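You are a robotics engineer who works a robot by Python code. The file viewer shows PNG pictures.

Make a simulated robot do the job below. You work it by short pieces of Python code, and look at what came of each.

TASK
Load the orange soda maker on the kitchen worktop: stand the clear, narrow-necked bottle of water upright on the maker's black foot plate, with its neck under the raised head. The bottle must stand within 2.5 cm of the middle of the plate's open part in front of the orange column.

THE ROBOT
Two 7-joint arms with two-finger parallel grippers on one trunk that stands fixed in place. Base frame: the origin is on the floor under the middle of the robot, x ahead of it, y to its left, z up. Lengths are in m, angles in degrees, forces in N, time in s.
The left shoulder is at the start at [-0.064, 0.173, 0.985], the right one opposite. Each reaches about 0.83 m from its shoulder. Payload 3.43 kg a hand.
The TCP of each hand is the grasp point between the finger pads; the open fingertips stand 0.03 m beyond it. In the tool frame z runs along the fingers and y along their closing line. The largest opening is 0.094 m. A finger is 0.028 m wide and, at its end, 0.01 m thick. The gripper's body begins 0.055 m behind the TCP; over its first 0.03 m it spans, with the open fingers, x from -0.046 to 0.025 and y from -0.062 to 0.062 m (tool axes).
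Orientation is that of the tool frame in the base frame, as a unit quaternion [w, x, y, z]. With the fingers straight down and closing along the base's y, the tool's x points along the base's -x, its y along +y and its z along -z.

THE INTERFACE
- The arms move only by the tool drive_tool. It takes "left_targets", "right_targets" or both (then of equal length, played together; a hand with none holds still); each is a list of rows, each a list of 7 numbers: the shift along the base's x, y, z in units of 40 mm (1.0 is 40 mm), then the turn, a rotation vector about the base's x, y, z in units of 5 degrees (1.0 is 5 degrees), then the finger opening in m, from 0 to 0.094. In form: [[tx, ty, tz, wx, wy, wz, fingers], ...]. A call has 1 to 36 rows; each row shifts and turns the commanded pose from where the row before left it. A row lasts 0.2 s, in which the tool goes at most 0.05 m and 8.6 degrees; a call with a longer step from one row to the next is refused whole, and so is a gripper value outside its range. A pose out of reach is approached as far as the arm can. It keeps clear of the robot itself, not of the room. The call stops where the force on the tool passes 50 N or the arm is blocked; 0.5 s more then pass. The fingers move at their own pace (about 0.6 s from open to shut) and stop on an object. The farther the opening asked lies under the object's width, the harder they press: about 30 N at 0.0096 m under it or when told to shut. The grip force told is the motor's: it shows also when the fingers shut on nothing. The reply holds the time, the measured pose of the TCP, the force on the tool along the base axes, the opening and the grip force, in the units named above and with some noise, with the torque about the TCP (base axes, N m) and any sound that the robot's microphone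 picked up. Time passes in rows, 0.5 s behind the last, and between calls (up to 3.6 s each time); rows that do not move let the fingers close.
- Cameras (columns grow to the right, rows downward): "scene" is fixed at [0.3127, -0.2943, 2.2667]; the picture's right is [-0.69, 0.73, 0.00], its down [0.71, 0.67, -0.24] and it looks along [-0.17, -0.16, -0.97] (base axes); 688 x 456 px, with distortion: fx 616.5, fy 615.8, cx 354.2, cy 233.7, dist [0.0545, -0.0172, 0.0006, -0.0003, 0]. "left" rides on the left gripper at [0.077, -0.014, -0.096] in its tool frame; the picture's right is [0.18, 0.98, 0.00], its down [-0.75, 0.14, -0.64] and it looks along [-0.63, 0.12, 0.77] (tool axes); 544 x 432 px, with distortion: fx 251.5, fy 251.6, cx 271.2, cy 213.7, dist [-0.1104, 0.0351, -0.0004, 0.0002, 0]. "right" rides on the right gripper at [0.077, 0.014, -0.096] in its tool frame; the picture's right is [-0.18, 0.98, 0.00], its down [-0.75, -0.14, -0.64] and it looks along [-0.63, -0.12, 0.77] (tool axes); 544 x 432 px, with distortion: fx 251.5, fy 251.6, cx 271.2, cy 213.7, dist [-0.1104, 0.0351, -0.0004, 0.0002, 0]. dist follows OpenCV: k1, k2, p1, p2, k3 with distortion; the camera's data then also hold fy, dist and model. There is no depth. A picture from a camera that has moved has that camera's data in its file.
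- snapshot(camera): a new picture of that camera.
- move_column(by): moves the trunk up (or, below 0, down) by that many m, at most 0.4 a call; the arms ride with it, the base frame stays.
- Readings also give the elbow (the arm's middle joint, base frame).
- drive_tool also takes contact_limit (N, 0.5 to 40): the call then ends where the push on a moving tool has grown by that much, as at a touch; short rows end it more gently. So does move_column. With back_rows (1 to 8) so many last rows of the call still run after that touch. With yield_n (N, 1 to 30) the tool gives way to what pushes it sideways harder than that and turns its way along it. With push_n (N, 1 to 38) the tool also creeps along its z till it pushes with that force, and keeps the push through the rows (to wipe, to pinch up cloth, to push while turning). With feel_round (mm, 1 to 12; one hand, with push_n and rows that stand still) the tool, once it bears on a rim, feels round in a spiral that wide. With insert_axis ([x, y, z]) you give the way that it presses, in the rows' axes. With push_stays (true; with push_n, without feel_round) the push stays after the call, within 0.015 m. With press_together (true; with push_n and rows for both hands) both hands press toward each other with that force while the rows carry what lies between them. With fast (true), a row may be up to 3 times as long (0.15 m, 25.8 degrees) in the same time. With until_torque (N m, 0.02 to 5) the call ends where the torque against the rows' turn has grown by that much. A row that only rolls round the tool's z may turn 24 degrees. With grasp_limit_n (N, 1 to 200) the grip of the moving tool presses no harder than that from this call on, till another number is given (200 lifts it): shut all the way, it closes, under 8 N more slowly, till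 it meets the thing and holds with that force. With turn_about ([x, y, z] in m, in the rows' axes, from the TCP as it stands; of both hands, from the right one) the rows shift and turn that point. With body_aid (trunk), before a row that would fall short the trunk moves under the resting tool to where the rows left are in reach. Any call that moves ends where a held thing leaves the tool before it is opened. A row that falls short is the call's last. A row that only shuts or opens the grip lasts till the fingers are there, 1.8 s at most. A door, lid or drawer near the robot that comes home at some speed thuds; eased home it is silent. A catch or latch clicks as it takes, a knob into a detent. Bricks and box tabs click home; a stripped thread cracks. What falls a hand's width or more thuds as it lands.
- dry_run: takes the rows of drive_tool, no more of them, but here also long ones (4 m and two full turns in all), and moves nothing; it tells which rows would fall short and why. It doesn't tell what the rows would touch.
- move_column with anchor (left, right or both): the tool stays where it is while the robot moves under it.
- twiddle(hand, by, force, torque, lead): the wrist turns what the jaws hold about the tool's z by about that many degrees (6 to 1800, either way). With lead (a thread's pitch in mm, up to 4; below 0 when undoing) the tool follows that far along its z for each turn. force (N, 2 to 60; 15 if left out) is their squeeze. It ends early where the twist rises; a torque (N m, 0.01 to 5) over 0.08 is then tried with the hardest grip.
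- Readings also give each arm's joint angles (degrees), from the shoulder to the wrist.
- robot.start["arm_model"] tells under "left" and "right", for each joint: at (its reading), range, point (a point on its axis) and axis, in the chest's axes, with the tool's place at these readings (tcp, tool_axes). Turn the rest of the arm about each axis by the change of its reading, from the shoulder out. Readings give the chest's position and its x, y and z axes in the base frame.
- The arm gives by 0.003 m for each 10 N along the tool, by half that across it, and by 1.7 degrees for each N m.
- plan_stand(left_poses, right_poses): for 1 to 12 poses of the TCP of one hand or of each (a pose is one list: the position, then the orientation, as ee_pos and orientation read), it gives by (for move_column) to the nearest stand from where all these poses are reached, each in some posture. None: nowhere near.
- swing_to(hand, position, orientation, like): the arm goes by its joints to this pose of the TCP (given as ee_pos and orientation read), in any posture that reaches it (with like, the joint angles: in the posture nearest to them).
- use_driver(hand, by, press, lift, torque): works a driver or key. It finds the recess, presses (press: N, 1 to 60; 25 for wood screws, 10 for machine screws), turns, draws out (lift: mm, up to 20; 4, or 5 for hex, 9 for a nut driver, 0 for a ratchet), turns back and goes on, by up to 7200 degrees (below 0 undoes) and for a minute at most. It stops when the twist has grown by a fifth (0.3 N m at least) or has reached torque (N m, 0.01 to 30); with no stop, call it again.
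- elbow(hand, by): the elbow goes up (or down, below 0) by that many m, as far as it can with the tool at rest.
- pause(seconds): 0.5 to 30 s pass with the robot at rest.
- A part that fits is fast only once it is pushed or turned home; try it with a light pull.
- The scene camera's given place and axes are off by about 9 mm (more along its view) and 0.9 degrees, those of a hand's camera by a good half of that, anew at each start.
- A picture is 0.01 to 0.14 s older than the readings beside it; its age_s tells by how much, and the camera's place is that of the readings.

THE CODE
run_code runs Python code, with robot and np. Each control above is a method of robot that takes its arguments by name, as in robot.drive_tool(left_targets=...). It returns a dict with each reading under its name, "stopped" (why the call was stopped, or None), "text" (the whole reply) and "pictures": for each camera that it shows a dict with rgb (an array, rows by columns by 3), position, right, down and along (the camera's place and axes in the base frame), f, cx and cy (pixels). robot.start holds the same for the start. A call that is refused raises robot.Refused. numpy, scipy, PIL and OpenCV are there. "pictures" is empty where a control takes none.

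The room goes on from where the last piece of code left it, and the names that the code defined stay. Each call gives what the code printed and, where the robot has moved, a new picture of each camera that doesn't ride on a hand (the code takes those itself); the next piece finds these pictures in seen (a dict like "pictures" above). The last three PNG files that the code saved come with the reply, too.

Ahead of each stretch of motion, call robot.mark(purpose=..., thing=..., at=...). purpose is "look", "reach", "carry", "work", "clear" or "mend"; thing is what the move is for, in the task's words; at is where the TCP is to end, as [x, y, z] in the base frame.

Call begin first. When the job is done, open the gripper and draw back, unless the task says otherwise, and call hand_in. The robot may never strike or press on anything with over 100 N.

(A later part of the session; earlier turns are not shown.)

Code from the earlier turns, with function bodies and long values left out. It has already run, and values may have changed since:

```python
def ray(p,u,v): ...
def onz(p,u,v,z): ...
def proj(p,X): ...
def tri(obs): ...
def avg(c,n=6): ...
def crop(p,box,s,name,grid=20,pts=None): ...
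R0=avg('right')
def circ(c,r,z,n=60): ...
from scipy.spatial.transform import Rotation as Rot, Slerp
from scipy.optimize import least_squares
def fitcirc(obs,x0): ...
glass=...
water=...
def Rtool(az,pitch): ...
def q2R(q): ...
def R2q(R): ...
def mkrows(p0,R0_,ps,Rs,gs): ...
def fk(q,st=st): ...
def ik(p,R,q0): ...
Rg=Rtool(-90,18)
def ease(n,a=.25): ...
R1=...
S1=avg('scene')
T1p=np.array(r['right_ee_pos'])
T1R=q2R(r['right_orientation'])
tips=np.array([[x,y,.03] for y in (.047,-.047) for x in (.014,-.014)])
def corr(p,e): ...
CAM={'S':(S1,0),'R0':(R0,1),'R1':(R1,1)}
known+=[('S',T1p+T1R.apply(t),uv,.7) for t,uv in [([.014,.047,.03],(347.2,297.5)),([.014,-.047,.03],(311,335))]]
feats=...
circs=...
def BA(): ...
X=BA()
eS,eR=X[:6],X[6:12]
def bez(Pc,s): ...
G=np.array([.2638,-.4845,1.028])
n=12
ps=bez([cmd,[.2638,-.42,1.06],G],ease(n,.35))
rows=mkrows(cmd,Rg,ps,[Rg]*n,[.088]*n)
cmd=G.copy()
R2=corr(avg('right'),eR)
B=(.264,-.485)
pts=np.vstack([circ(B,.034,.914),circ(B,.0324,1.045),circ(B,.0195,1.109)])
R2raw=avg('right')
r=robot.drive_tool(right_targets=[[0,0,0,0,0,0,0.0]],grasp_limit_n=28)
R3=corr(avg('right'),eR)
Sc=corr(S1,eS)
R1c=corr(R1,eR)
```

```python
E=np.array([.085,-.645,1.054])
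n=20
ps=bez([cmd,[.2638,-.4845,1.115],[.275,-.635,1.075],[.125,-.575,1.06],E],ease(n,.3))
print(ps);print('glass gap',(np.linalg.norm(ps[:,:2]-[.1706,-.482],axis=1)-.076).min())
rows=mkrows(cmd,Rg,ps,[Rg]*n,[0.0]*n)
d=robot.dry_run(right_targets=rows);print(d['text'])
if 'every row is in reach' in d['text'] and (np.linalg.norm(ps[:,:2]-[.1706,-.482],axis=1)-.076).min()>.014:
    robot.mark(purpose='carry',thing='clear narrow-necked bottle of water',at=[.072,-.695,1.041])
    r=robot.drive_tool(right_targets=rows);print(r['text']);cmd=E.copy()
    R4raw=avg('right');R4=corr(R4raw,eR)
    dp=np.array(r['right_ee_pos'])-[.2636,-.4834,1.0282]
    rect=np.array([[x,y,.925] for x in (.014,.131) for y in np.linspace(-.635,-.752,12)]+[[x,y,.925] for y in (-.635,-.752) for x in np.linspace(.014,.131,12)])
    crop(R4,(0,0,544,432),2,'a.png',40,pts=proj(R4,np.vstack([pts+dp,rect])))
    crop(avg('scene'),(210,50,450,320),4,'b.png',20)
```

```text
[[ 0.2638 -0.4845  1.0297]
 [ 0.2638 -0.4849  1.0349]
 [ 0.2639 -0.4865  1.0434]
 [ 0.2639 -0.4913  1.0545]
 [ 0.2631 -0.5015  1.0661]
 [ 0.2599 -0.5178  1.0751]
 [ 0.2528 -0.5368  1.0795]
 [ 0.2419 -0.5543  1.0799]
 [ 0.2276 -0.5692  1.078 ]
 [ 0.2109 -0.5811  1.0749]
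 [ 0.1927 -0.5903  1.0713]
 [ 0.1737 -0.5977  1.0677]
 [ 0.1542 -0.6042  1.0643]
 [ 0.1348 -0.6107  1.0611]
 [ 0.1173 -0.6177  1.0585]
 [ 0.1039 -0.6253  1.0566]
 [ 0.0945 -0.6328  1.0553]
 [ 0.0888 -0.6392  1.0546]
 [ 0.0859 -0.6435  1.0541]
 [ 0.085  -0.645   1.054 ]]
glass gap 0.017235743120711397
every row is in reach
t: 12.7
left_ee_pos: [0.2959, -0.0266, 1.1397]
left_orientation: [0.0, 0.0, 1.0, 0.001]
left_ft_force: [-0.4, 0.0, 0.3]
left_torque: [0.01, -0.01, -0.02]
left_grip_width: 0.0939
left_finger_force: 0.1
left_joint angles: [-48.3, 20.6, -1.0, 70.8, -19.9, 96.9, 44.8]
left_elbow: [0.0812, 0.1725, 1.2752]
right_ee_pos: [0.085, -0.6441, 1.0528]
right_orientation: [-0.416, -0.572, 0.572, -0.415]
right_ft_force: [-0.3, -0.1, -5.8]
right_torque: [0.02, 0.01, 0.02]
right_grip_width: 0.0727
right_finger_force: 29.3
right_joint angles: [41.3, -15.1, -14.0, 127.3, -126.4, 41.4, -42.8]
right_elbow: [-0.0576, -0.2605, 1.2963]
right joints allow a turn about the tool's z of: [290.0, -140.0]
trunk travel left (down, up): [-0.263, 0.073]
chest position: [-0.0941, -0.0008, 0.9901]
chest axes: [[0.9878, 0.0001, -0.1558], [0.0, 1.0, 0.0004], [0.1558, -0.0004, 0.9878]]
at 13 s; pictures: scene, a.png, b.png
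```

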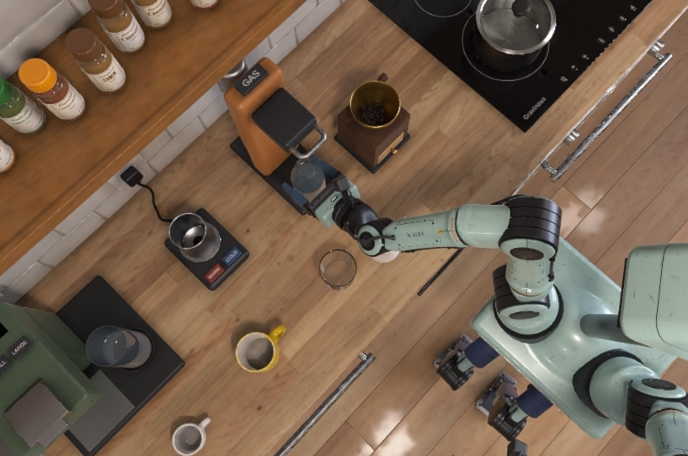

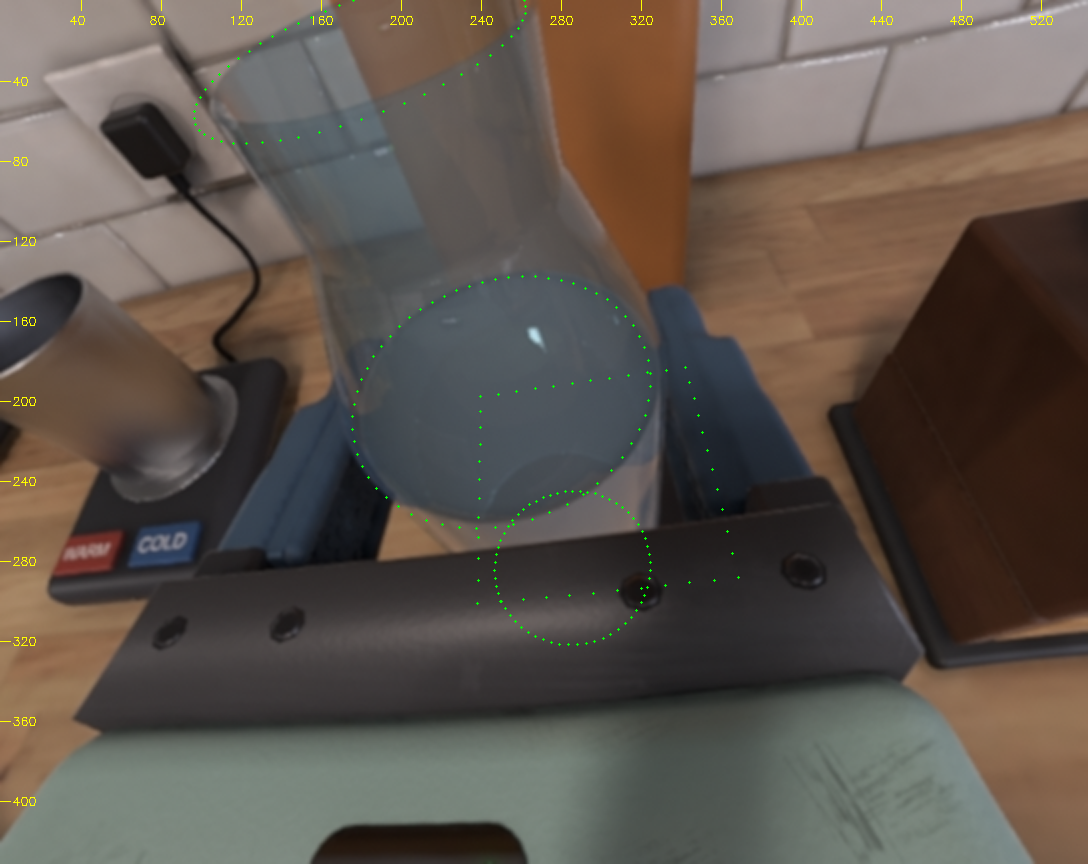

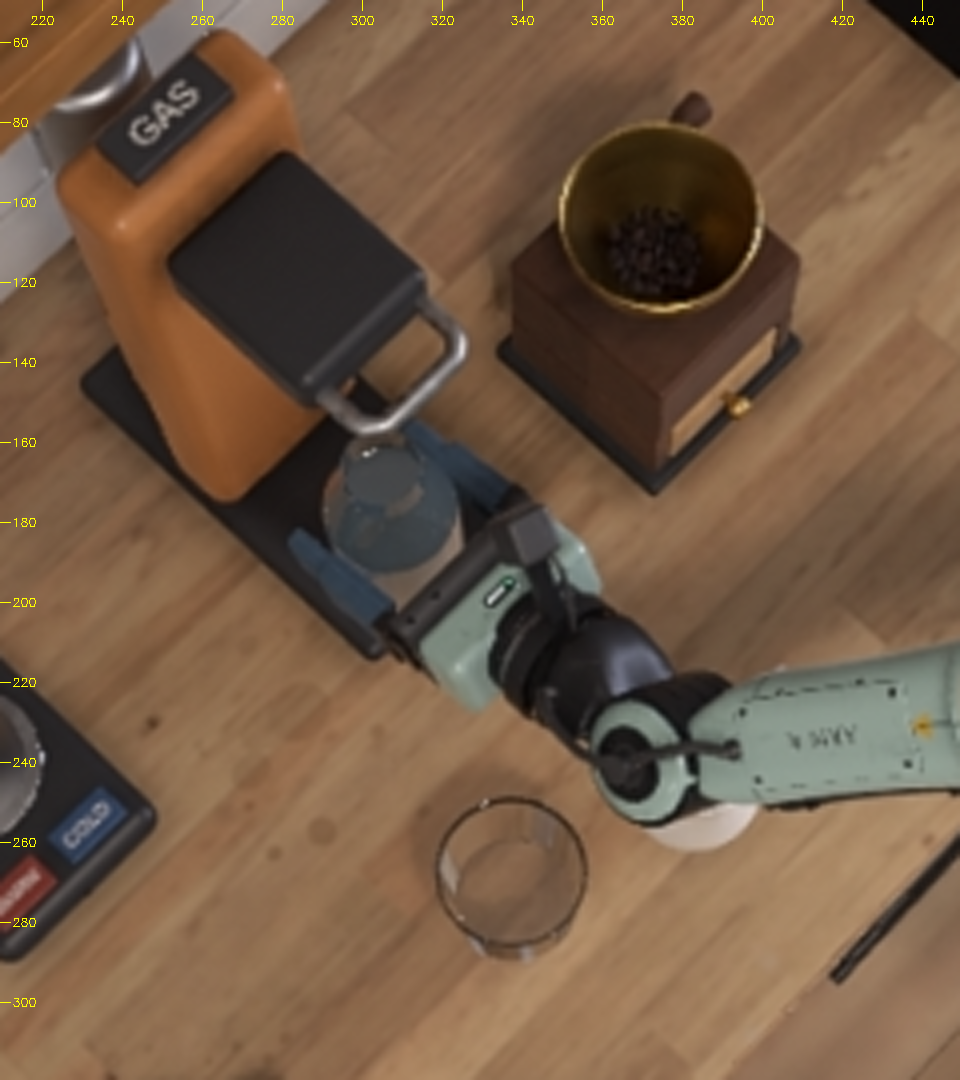

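```python
F=np.array([.072,-.695,1.047])
ps=list(bez([cmd,[.075,-.667,1.053],[.072,-.695,1.052],F],np.arange(1,12)/11))+[F-[0,0,.002*k] for k in range(1,7)]
rows=mkrows(cmd,Rg,ps,[Rg]*len(ps),[0.0]*len(ps))
robot.mark(purpose='carry',thing='clear narrow-necked bottle of water',at=[.072,-.695,1.041])
r=robot.drive_tool(right_targets=rows,contact_limit=4.5);print(r['text'])
R5=corr(avg('right'),eR)
crop(R5,(0,0,544,432),2,'a.png',40,pts=proj(R5,rect))
crop(avg('scene'),(210,50,450,320),4,'b.png',20)
```

```text
t: 15.9
left_ee_pos: [0.2957, -0.0265, 1.1397]
left_orientation: [0.0, 0.0, 1.0, 0.001]
left_ft_force: [0.0, 0.8, -0.3]
left_torque: [-0.01, -0.02, 0.0]
left_grip_width: 0.0939
left_finger_force: 0.1
left_joint angles: [-48.3, 20.6, -1.0, 70.9, -19.9, 96.9, 44.8]
left_elbow: [0.0812, 0.1725, 1.2752]
right_ee_pos: [0.071, -0.6945, 1.046]
right_orientation: [0.416, 0.572, -0.572, 0.415]
right_ft_force: [-0.3, 0.2, -2.9]
right_torque: [-0.11, 0.02, -0.03]
right_grip_width: 0.0727
right_finger_force: 29.7
right_joint angles: [42.6, -8.6, -20.7, 119.6, -133.9, 34.6, -36.6]
right_elbow: [-0.0347, -0.282, 1.2898]
right joints allow a turn about the tool's z of: [290.0, -140.0]
trunk travel left (down, up): [-0.263, 0.072]
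chest position: [-0.0943, -0.0007, 0.99]
chest axes: [[0.9878, 0.0, -0.1556], [0.0, 1.0, 0.0003], [0.1556, -0.0003, 0.9878]]
stopped in row 13 (right hand): the force on the tool changed by as much as was asked; the commanded pose now lies on the row's line, as far along as the tool got
at 16 s; pictures: scene, a.png, b.png
```

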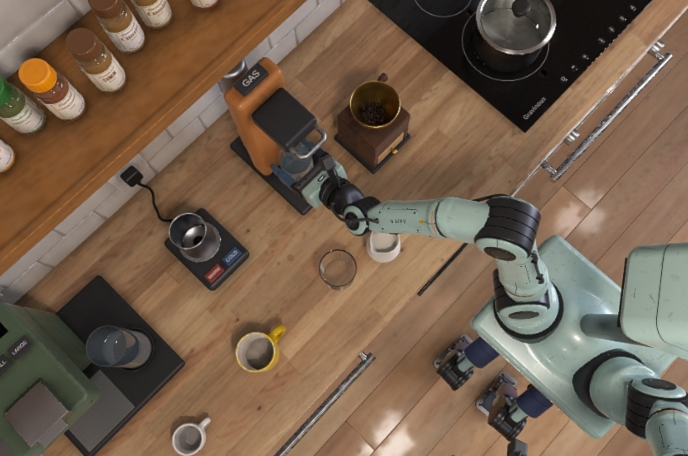

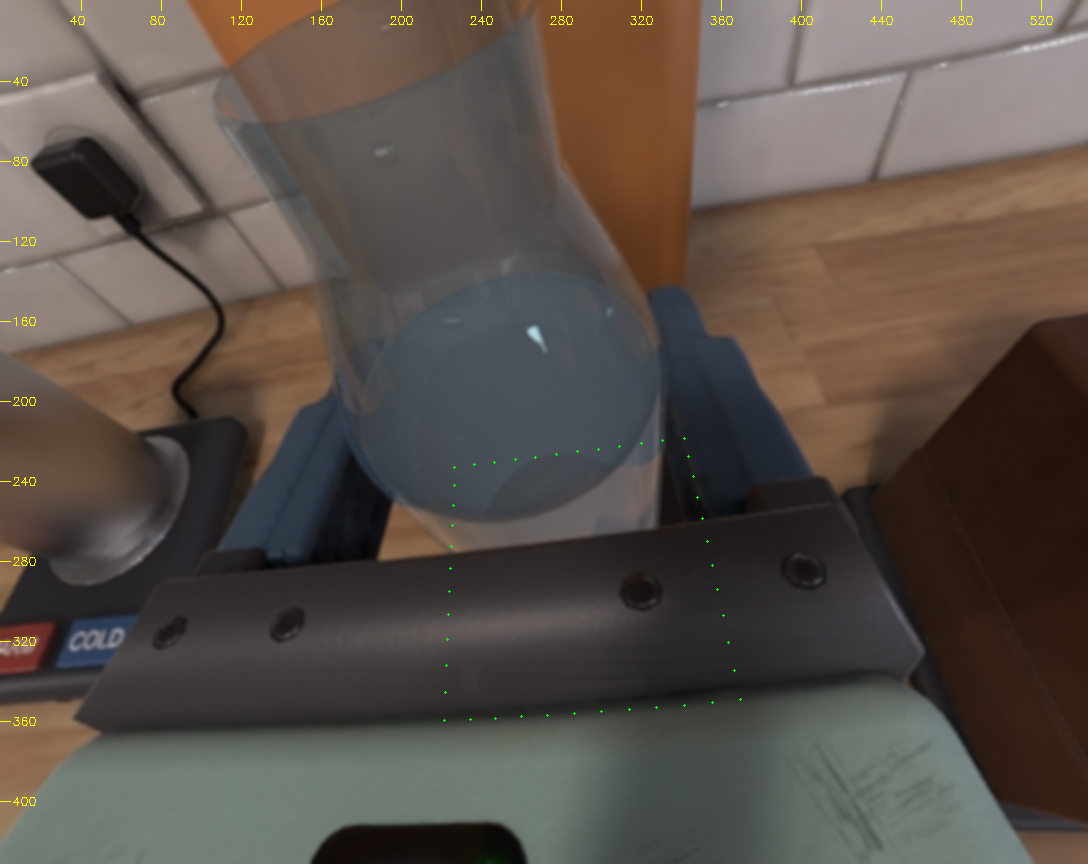

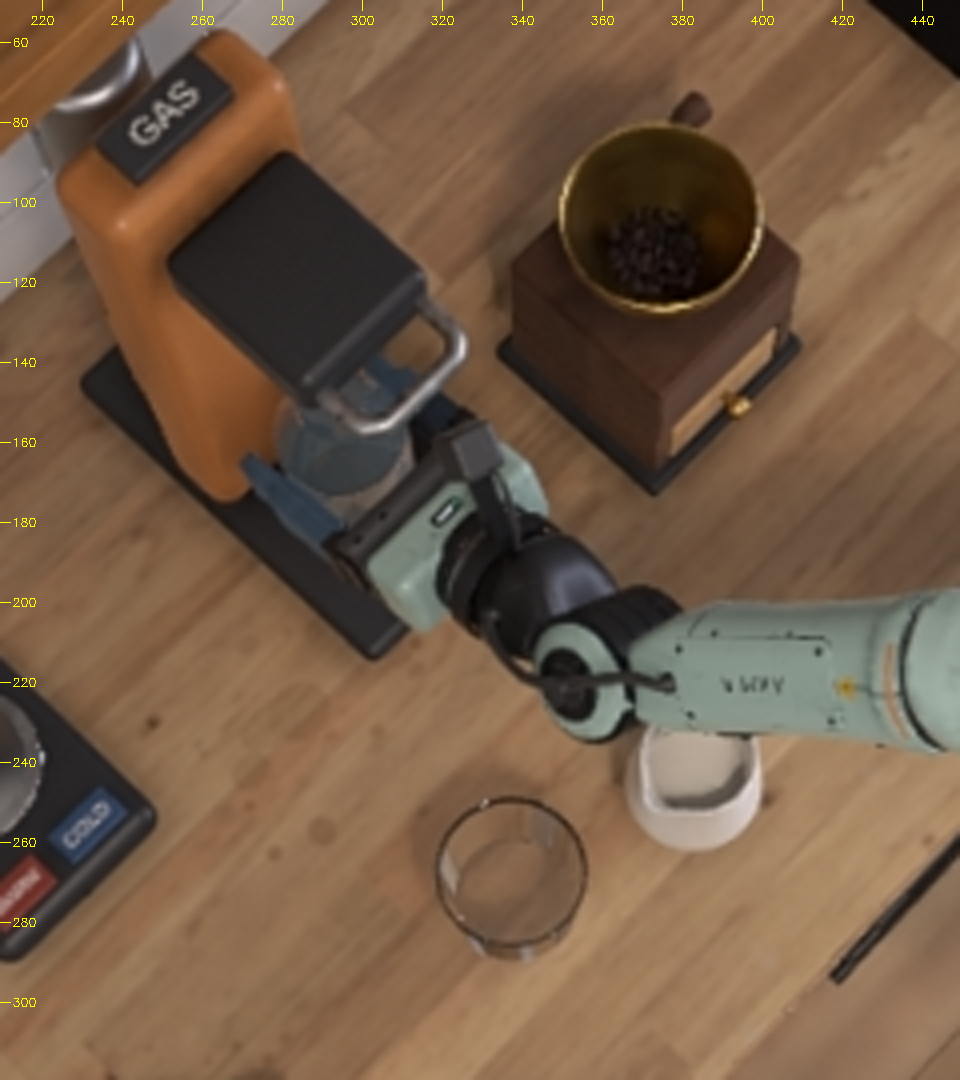

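```python
cmd=np.array(r['right_ee_pos'])
H=np.array([.085,-.575,1.09]);n=10
c0=cmd-[0,0,.0005]
ps=[c0,c0,c0]+list(bez([c0,[cmd[0],-.615,1.052],H],ease(n,.3)))
rows=mkrows(cmd,Rg,ps,[Rg]*len(ps),[.08,.094,.094]+[.094]*n)
d=robot.dry_run(right_targets=rows);print(d['text'])
if 'every row is in reach' in d['text']:
    robot.mark(purpose='clear',thing='clear narrow-necked bottle of water',at=H.tolist())
    r=robot.drive_tool(right_targets=rows[:3]);print(r['right_grip_width'],r['right_ft_force'],r['stopped'])
    if r['right_grip_width']>.09 and not r['stopped']:
        r=robot.drive_tool(right_targets=rows[3:])
    print(r['text'])
    R6=corr(avg('right'),eR);S6=corr(avg('scene'),eS)
    Bc=(.0725,-.694)
    pt2=np.vstack([circ(Bc,.036,.93),circ(Bc,.034,1.063),circ(Bc,.0195,1.127),rect+[0,0,.003]])
    crop(R6,(0,0,544,432),2,'a.png',40,pts=proj(R6,pt2))
    crop(S6,(210,50,400,260),5,'b.png',20,pts=proj(S6,pt2))
```

```text
every row is in reach
0.0939 [0.0, -0.4, -0.5] None
t: 19.5
left_ee_pos: [0.2959, -0.0261, 1.1397]
left_orientation: [0.0, 0.0, 1.0, 0.001]
left_ft_force: [0.2, 0.4, -0.4]
left_torque: [0.02, 0.0, 0.03]
left_grip_width: 0.0939
left_finger_force: 0.1
left_joint angles: [-48.3, 20.6, -1.0, 70.8, -19.9, 96.9, 44.8]
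left_elbow: [0.0812, 0.1725, 1.2752]
right_ee_pos: [0.086, -0.5749, 1.09]
right_orientation: [-0.414, -0.571, 0.574, -0.417]
right_ft_force: [0.2, 0.3, 0.3]
right_torque: [0.02, -0.01, -0.02]
right_grip_width: 0.0939
right_finger_force: 0.0
right_joint angles: [40.7, -27.6, -3.8, 134.4, -111.4, 47.1, -55.8]
right_elbow: [-0.1055, -0.2051, 1.3041]
right joints allow a turn about the tool's z of: [240.0, -120.0]
trunk travel left (down, up): [-0.263, 0.072]
chest position: [-0.0942, -0.0004, 0.9901]
chest axes: [[0.9878, 0.0, -0.1557], [0.0, 1.0, 0.0], [0.1557, 0.0, 0.9878]]
at 20 s; pictures: scene, a.png, b.png
```

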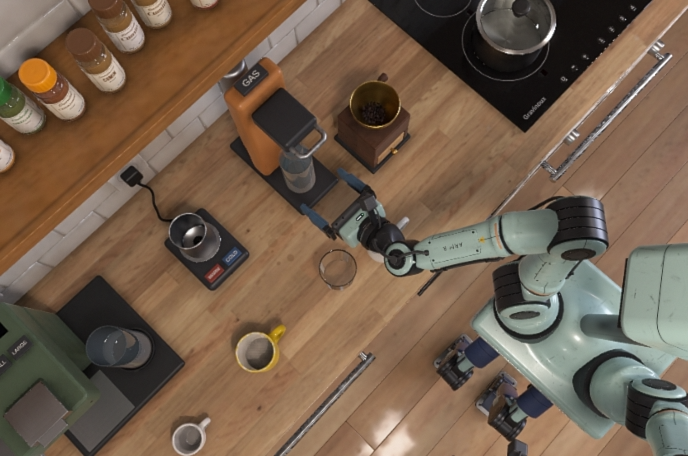

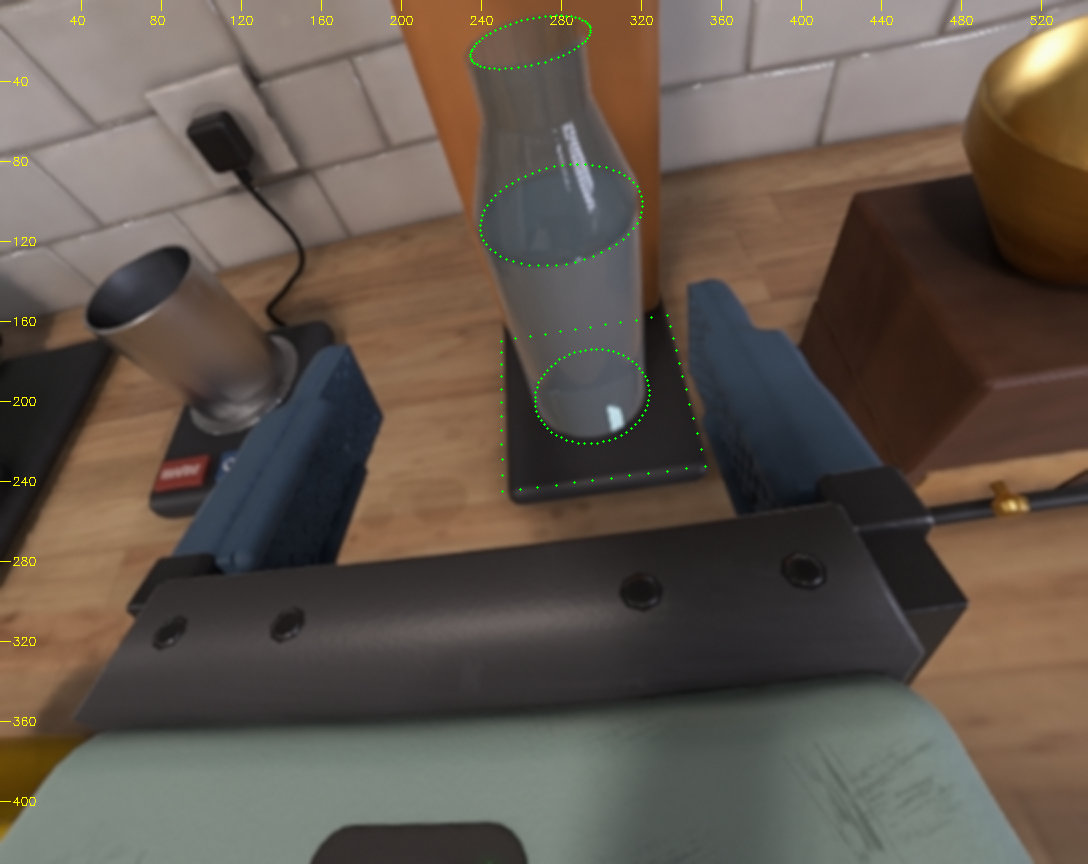

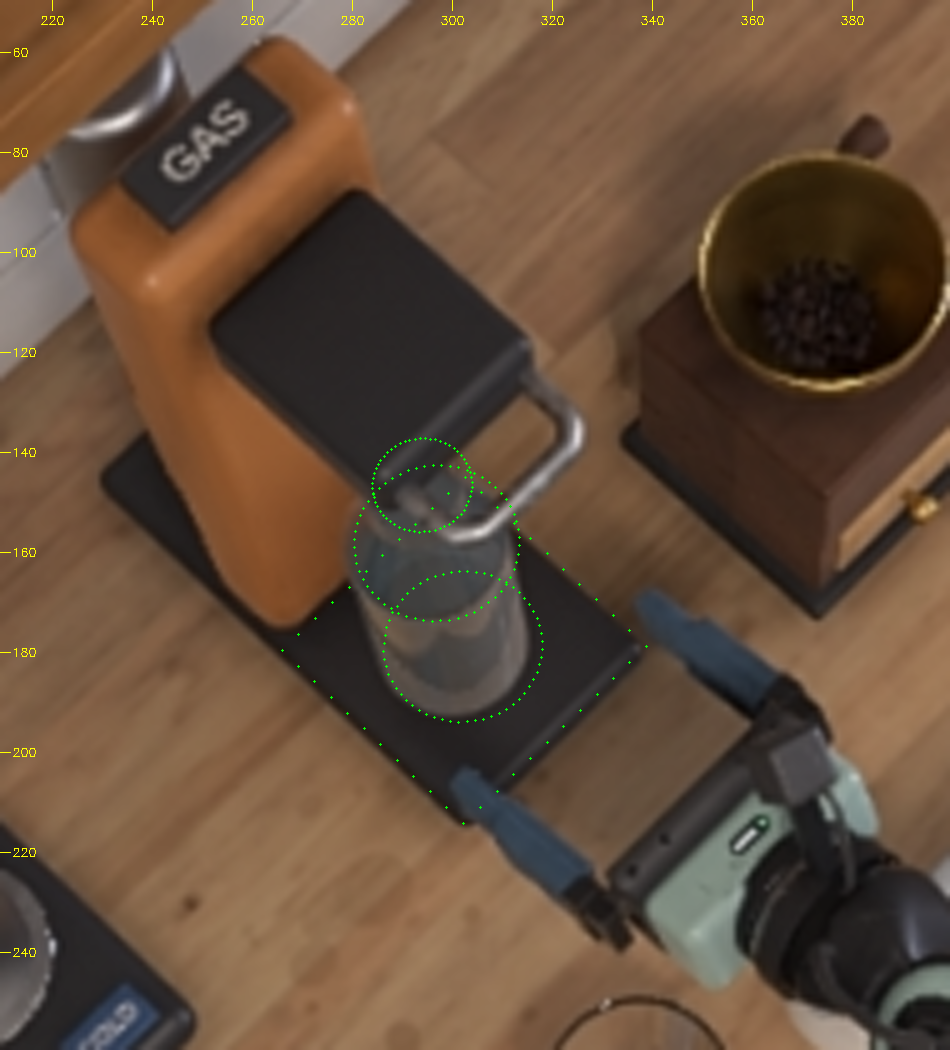

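Request:
hand_in()

```text
Handed in.
```

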